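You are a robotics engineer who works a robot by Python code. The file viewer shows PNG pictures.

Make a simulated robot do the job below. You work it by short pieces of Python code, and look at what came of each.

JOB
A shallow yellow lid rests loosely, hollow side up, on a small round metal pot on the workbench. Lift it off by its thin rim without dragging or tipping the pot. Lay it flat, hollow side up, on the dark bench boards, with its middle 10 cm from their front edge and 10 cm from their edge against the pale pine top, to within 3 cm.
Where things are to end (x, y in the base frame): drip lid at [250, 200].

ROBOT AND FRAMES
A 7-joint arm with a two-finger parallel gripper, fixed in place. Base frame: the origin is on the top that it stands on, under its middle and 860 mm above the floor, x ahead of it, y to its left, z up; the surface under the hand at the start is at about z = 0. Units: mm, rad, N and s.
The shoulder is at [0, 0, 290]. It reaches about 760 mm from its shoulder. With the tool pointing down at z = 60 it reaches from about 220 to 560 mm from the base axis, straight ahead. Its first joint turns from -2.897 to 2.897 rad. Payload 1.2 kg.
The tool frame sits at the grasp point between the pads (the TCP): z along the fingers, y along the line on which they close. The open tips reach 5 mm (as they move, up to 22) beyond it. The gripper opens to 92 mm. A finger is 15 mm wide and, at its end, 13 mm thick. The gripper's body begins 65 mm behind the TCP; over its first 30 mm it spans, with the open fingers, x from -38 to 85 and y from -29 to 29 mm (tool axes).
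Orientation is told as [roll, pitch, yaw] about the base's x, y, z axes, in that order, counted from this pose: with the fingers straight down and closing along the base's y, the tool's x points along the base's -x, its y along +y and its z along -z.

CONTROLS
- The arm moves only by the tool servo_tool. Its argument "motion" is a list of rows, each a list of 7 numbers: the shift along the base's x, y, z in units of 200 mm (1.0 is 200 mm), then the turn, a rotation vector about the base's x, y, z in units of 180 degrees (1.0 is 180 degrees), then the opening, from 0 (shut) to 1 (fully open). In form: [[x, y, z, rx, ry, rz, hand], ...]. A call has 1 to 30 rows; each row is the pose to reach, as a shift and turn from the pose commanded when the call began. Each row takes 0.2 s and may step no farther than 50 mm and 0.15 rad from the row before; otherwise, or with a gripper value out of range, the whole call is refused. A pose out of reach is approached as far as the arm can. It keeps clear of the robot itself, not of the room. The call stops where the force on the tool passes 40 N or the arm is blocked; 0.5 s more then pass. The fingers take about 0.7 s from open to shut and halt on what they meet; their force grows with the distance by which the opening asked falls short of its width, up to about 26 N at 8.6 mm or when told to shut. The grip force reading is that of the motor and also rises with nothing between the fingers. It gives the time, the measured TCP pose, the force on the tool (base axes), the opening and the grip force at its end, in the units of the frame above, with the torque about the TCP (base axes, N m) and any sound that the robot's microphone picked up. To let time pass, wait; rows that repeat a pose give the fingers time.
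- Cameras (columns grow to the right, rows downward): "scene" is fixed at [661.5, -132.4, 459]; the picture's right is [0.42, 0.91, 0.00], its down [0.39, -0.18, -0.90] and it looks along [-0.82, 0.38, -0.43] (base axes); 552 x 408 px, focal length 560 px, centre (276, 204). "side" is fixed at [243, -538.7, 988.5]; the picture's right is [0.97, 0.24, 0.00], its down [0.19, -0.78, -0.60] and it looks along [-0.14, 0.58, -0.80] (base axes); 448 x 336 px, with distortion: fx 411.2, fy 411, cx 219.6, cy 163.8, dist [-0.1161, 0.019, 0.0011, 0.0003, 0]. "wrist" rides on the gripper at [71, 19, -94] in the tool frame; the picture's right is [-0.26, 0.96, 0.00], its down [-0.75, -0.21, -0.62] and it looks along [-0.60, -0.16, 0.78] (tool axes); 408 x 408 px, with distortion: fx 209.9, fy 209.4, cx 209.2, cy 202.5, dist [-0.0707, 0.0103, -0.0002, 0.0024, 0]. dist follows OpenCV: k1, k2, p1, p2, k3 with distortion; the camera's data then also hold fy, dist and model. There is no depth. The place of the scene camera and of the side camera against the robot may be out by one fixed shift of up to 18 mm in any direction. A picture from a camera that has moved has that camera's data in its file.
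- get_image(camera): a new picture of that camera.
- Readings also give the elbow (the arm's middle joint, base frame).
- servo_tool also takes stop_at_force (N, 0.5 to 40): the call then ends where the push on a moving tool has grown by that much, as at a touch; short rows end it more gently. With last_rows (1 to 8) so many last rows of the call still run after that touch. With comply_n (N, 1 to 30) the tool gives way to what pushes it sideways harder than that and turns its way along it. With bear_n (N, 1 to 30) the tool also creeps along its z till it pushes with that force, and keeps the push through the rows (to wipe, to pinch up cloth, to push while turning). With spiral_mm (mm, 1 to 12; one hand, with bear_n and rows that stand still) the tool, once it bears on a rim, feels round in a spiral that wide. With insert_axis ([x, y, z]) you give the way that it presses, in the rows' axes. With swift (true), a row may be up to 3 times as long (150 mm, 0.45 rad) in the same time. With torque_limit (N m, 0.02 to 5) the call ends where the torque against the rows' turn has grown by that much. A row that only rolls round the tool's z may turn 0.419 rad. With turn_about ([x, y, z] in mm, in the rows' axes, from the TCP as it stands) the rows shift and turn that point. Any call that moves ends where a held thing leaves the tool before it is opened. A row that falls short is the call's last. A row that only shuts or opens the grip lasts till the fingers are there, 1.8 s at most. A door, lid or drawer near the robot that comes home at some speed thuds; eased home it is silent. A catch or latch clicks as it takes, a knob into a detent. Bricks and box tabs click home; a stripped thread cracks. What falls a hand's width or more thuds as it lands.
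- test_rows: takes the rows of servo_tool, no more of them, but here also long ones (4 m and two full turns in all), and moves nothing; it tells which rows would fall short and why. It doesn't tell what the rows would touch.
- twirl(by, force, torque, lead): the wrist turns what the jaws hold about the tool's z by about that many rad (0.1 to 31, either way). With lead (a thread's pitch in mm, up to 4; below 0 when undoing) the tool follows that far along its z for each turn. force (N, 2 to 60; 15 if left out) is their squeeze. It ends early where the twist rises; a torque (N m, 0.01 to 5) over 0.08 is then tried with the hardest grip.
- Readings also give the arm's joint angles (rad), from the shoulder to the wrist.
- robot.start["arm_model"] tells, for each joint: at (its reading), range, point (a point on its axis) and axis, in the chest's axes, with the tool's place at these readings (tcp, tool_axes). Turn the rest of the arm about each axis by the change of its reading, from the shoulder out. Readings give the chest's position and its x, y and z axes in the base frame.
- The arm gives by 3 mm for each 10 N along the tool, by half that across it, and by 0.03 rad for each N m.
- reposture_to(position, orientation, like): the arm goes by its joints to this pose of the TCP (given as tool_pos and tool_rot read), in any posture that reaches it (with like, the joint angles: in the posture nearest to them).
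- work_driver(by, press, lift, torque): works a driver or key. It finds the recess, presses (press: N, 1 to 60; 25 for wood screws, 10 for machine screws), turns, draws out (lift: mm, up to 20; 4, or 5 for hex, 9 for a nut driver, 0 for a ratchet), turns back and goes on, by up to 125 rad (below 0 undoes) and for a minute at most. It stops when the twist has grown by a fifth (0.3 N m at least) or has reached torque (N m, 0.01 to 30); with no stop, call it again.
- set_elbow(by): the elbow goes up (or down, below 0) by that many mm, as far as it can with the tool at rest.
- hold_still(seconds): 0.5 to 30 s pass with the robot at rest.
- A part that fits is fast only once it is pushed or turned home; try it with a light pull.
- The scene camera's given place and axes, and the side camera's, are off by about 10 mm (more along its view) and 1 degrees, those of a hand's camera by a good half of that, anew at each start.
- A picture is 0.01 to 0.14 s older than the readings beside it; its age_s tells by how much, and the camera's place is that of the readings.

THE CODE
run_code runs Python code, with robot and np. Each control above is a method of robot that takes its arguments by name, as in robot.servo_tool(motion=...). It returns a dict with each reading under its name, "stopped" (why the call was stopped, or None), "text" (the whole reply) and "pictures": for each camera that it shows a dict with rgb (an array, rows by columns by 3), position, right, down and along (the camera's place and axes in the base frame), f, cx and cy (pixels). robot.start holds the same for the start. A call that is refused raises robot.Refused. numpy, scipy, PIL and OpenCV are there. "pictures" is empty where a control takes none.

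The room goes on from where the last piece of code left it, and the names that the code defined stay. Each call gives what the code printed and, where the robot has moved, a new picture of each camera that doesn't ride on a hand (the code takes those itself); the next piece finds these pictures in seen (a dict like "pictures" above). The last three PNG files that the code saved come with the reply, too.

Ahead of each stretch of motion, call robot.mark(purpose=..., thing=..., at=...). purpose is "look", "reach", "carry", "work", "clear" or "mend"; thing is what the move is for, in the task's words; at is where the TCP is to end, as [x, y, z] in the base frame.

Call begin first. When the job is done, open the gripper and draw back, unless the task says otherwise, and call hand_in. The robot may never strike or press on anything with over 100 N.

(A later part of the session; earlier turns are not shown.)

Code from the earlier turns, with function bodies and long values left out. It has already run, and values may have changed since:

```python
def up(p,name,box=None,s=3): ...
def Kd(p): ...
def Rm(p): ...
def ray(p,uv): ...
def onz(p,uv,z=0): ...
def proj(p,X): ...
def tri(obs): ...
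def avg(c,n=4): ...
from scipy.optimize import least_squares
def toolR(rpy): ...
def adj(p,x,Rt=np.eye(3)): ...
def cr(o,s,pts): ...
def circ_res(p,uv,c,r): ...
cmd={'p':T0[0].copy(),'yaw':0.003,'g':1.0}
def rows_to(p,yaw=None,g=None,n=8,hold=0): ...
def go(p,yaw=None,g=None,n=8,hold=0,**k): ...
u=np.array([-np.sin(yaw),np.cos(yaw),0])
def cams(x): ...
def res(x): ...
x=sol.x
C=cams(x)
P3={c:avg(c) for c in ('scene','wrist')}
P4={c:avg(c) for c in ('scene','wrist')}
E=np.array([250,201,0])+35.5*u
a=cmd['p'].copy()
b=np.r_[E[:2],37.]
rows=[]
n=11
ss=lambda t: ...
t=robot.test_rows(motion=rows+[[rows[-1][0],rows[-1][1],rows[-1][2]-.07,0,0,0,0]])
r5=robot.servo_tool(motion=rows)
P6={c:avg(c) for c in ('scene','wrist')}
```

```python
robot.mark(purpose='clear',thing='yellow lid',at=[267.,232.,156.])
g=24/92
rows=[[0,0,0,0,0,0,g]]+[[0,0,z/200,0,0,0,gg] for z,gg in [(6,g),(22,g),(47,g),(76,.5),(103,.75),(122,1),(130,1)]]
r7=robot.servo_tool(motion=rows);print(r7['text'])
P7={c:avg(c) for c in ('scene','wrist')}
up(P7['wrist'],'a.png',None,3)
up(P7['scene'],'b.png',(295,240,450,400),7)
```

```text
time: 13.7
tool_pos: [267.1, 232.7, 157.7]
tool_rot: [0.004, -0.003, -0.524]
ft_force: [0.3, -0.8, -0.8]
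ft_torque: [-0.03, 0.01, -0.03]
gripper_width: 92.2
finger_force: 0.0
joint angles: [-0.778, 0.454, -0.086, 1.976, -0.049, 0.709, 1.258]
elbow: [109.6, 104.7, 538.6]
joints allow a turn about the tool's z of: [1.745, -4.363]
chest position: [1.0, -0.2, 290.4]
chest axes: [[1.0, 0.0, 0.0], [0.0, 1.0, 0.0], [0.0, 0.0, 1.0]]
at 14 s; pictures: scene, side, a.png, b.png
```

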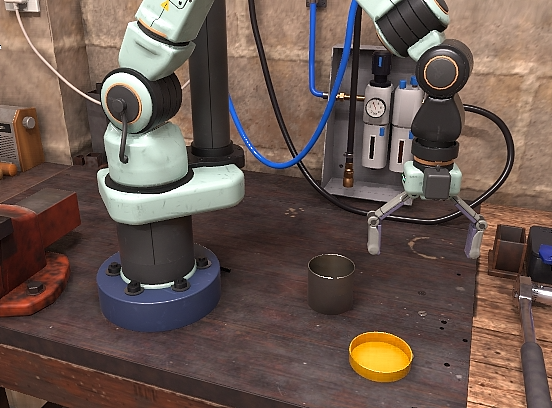

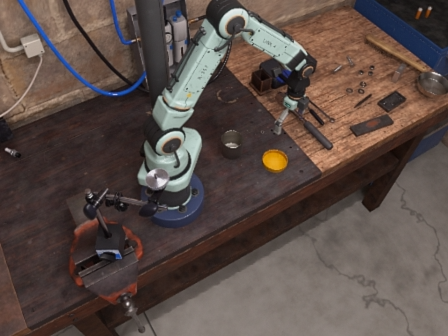

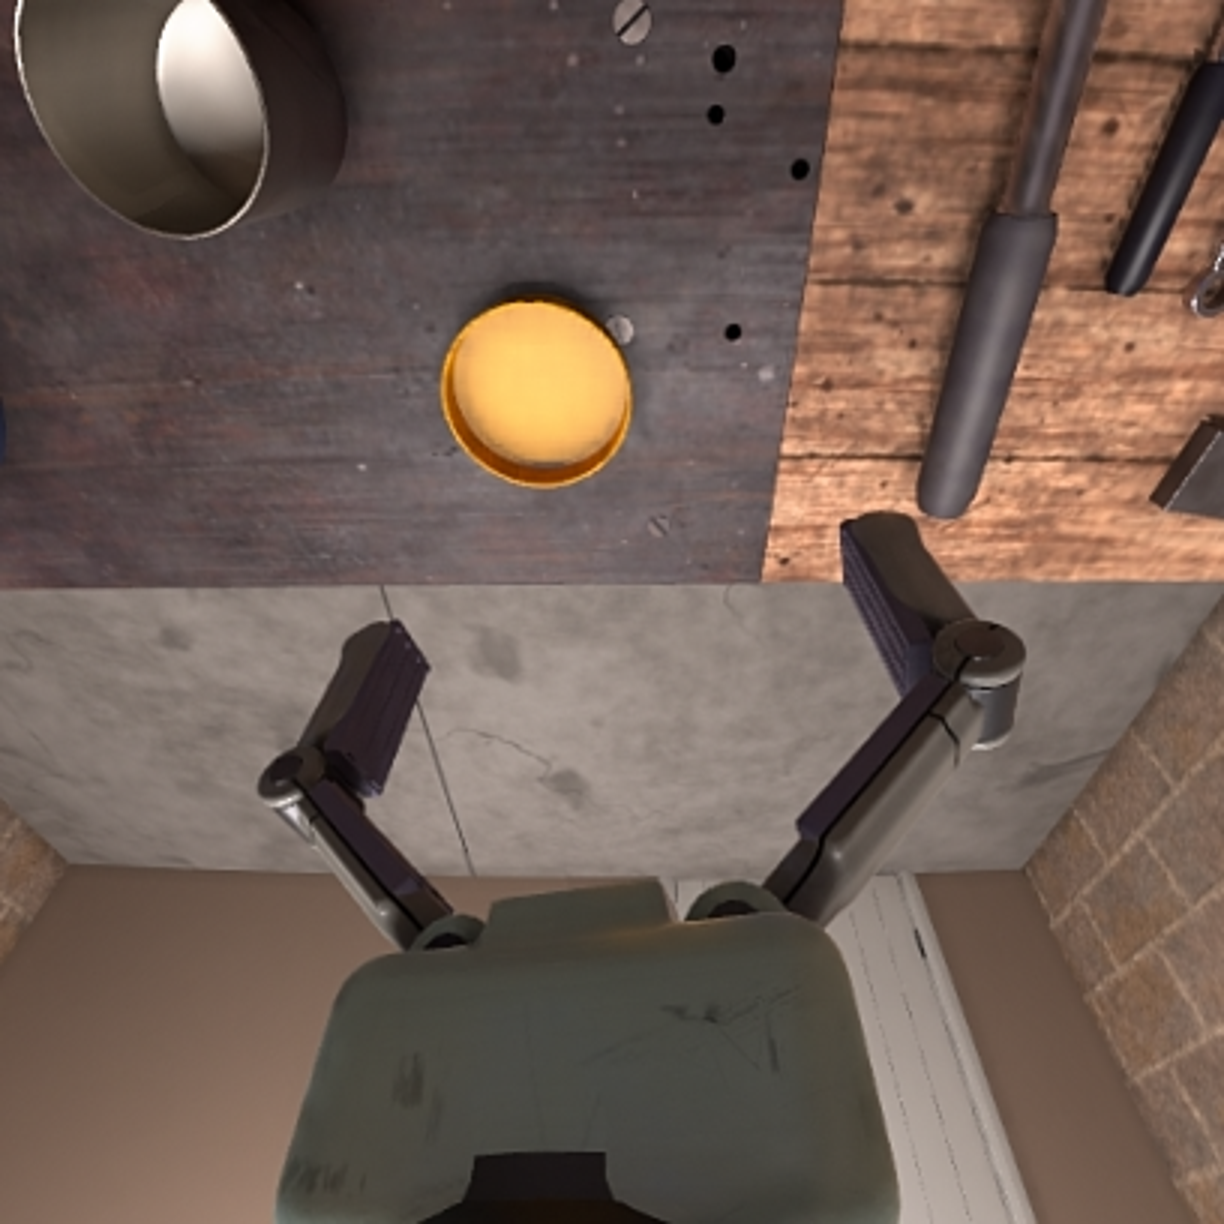

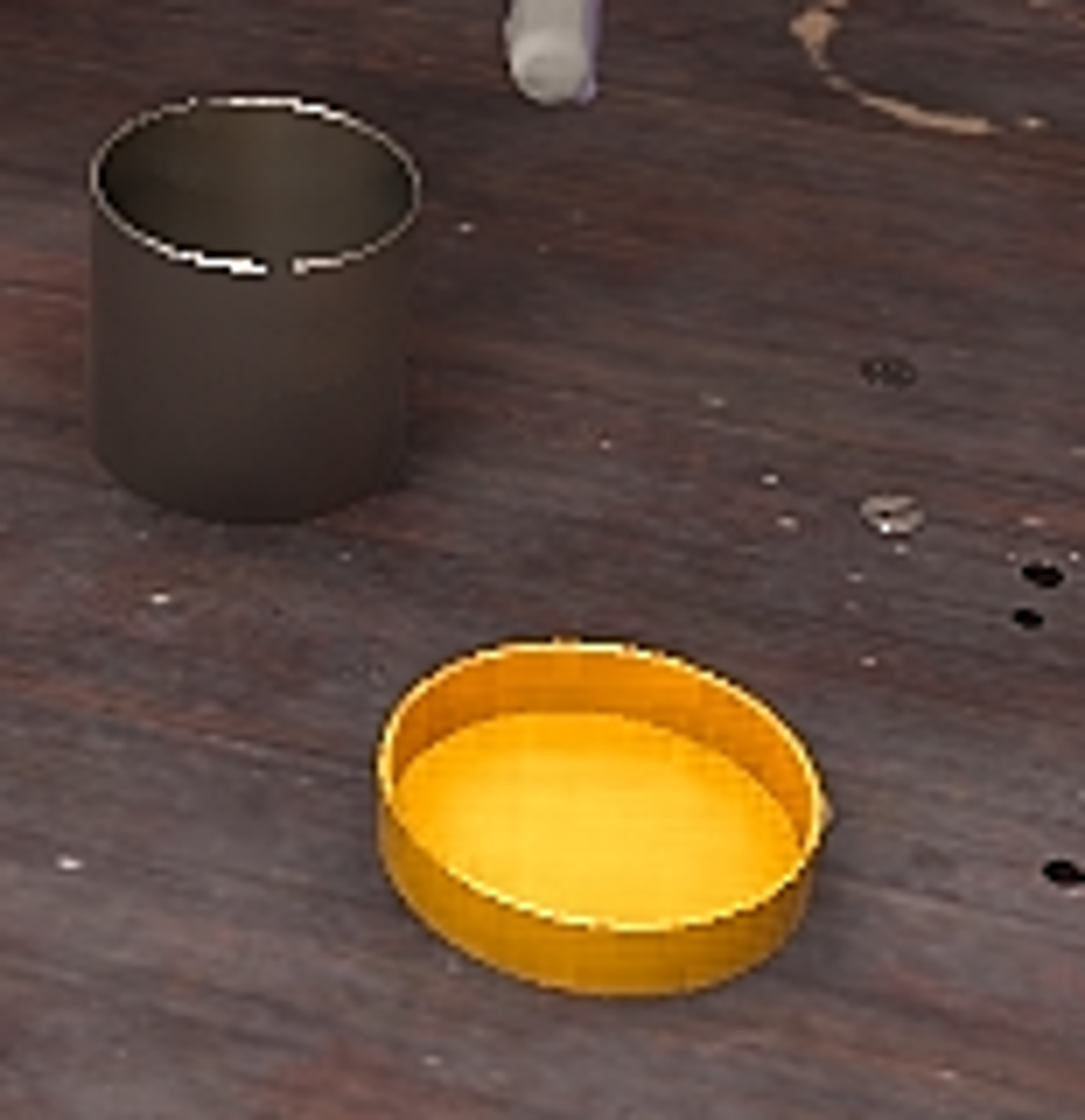

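```python
W=adj(P7['wrist'],x[12:18],toolR(r7['tool_rot']))
rw=cr((0,0),3,[(444,385),(470,323),(535,299),(600,330),(632,400),(605,460),(545,487),(470,455)])
rs=cr((295,240),7,[(384,770),(440,682),(570,645),(700,672),(818,815),(760,900),(630,928),(480,888)])
f=least_squares(lambda c:np.r_[circ_res(W,rw,c,x[21]),circ_res(C['scene'],rs,c,x[21])],[250,200,14]).x
print('lid rim centre',f)
def dl(a,b):
    A,B=onz(W,cr((0,0),3,[a,b]),x[52])[:,:2];t=(B-A)/np.linalg.norm(B-A);e=f[:2]-A
    return abs(e[0]*t[1]-e[1]*t[0])
print('front',dl((100,587),(760,582)),'pine',dl((761,580),(838,50)))
```

```text
lid rim centre [248.57 203.05  12.88]
front 99.72582657665343 pine 102.35847285908335
at 14 s; pictures: none, as the robot has not moved
```

Request:
hand_in()

```text
Handed in.
```

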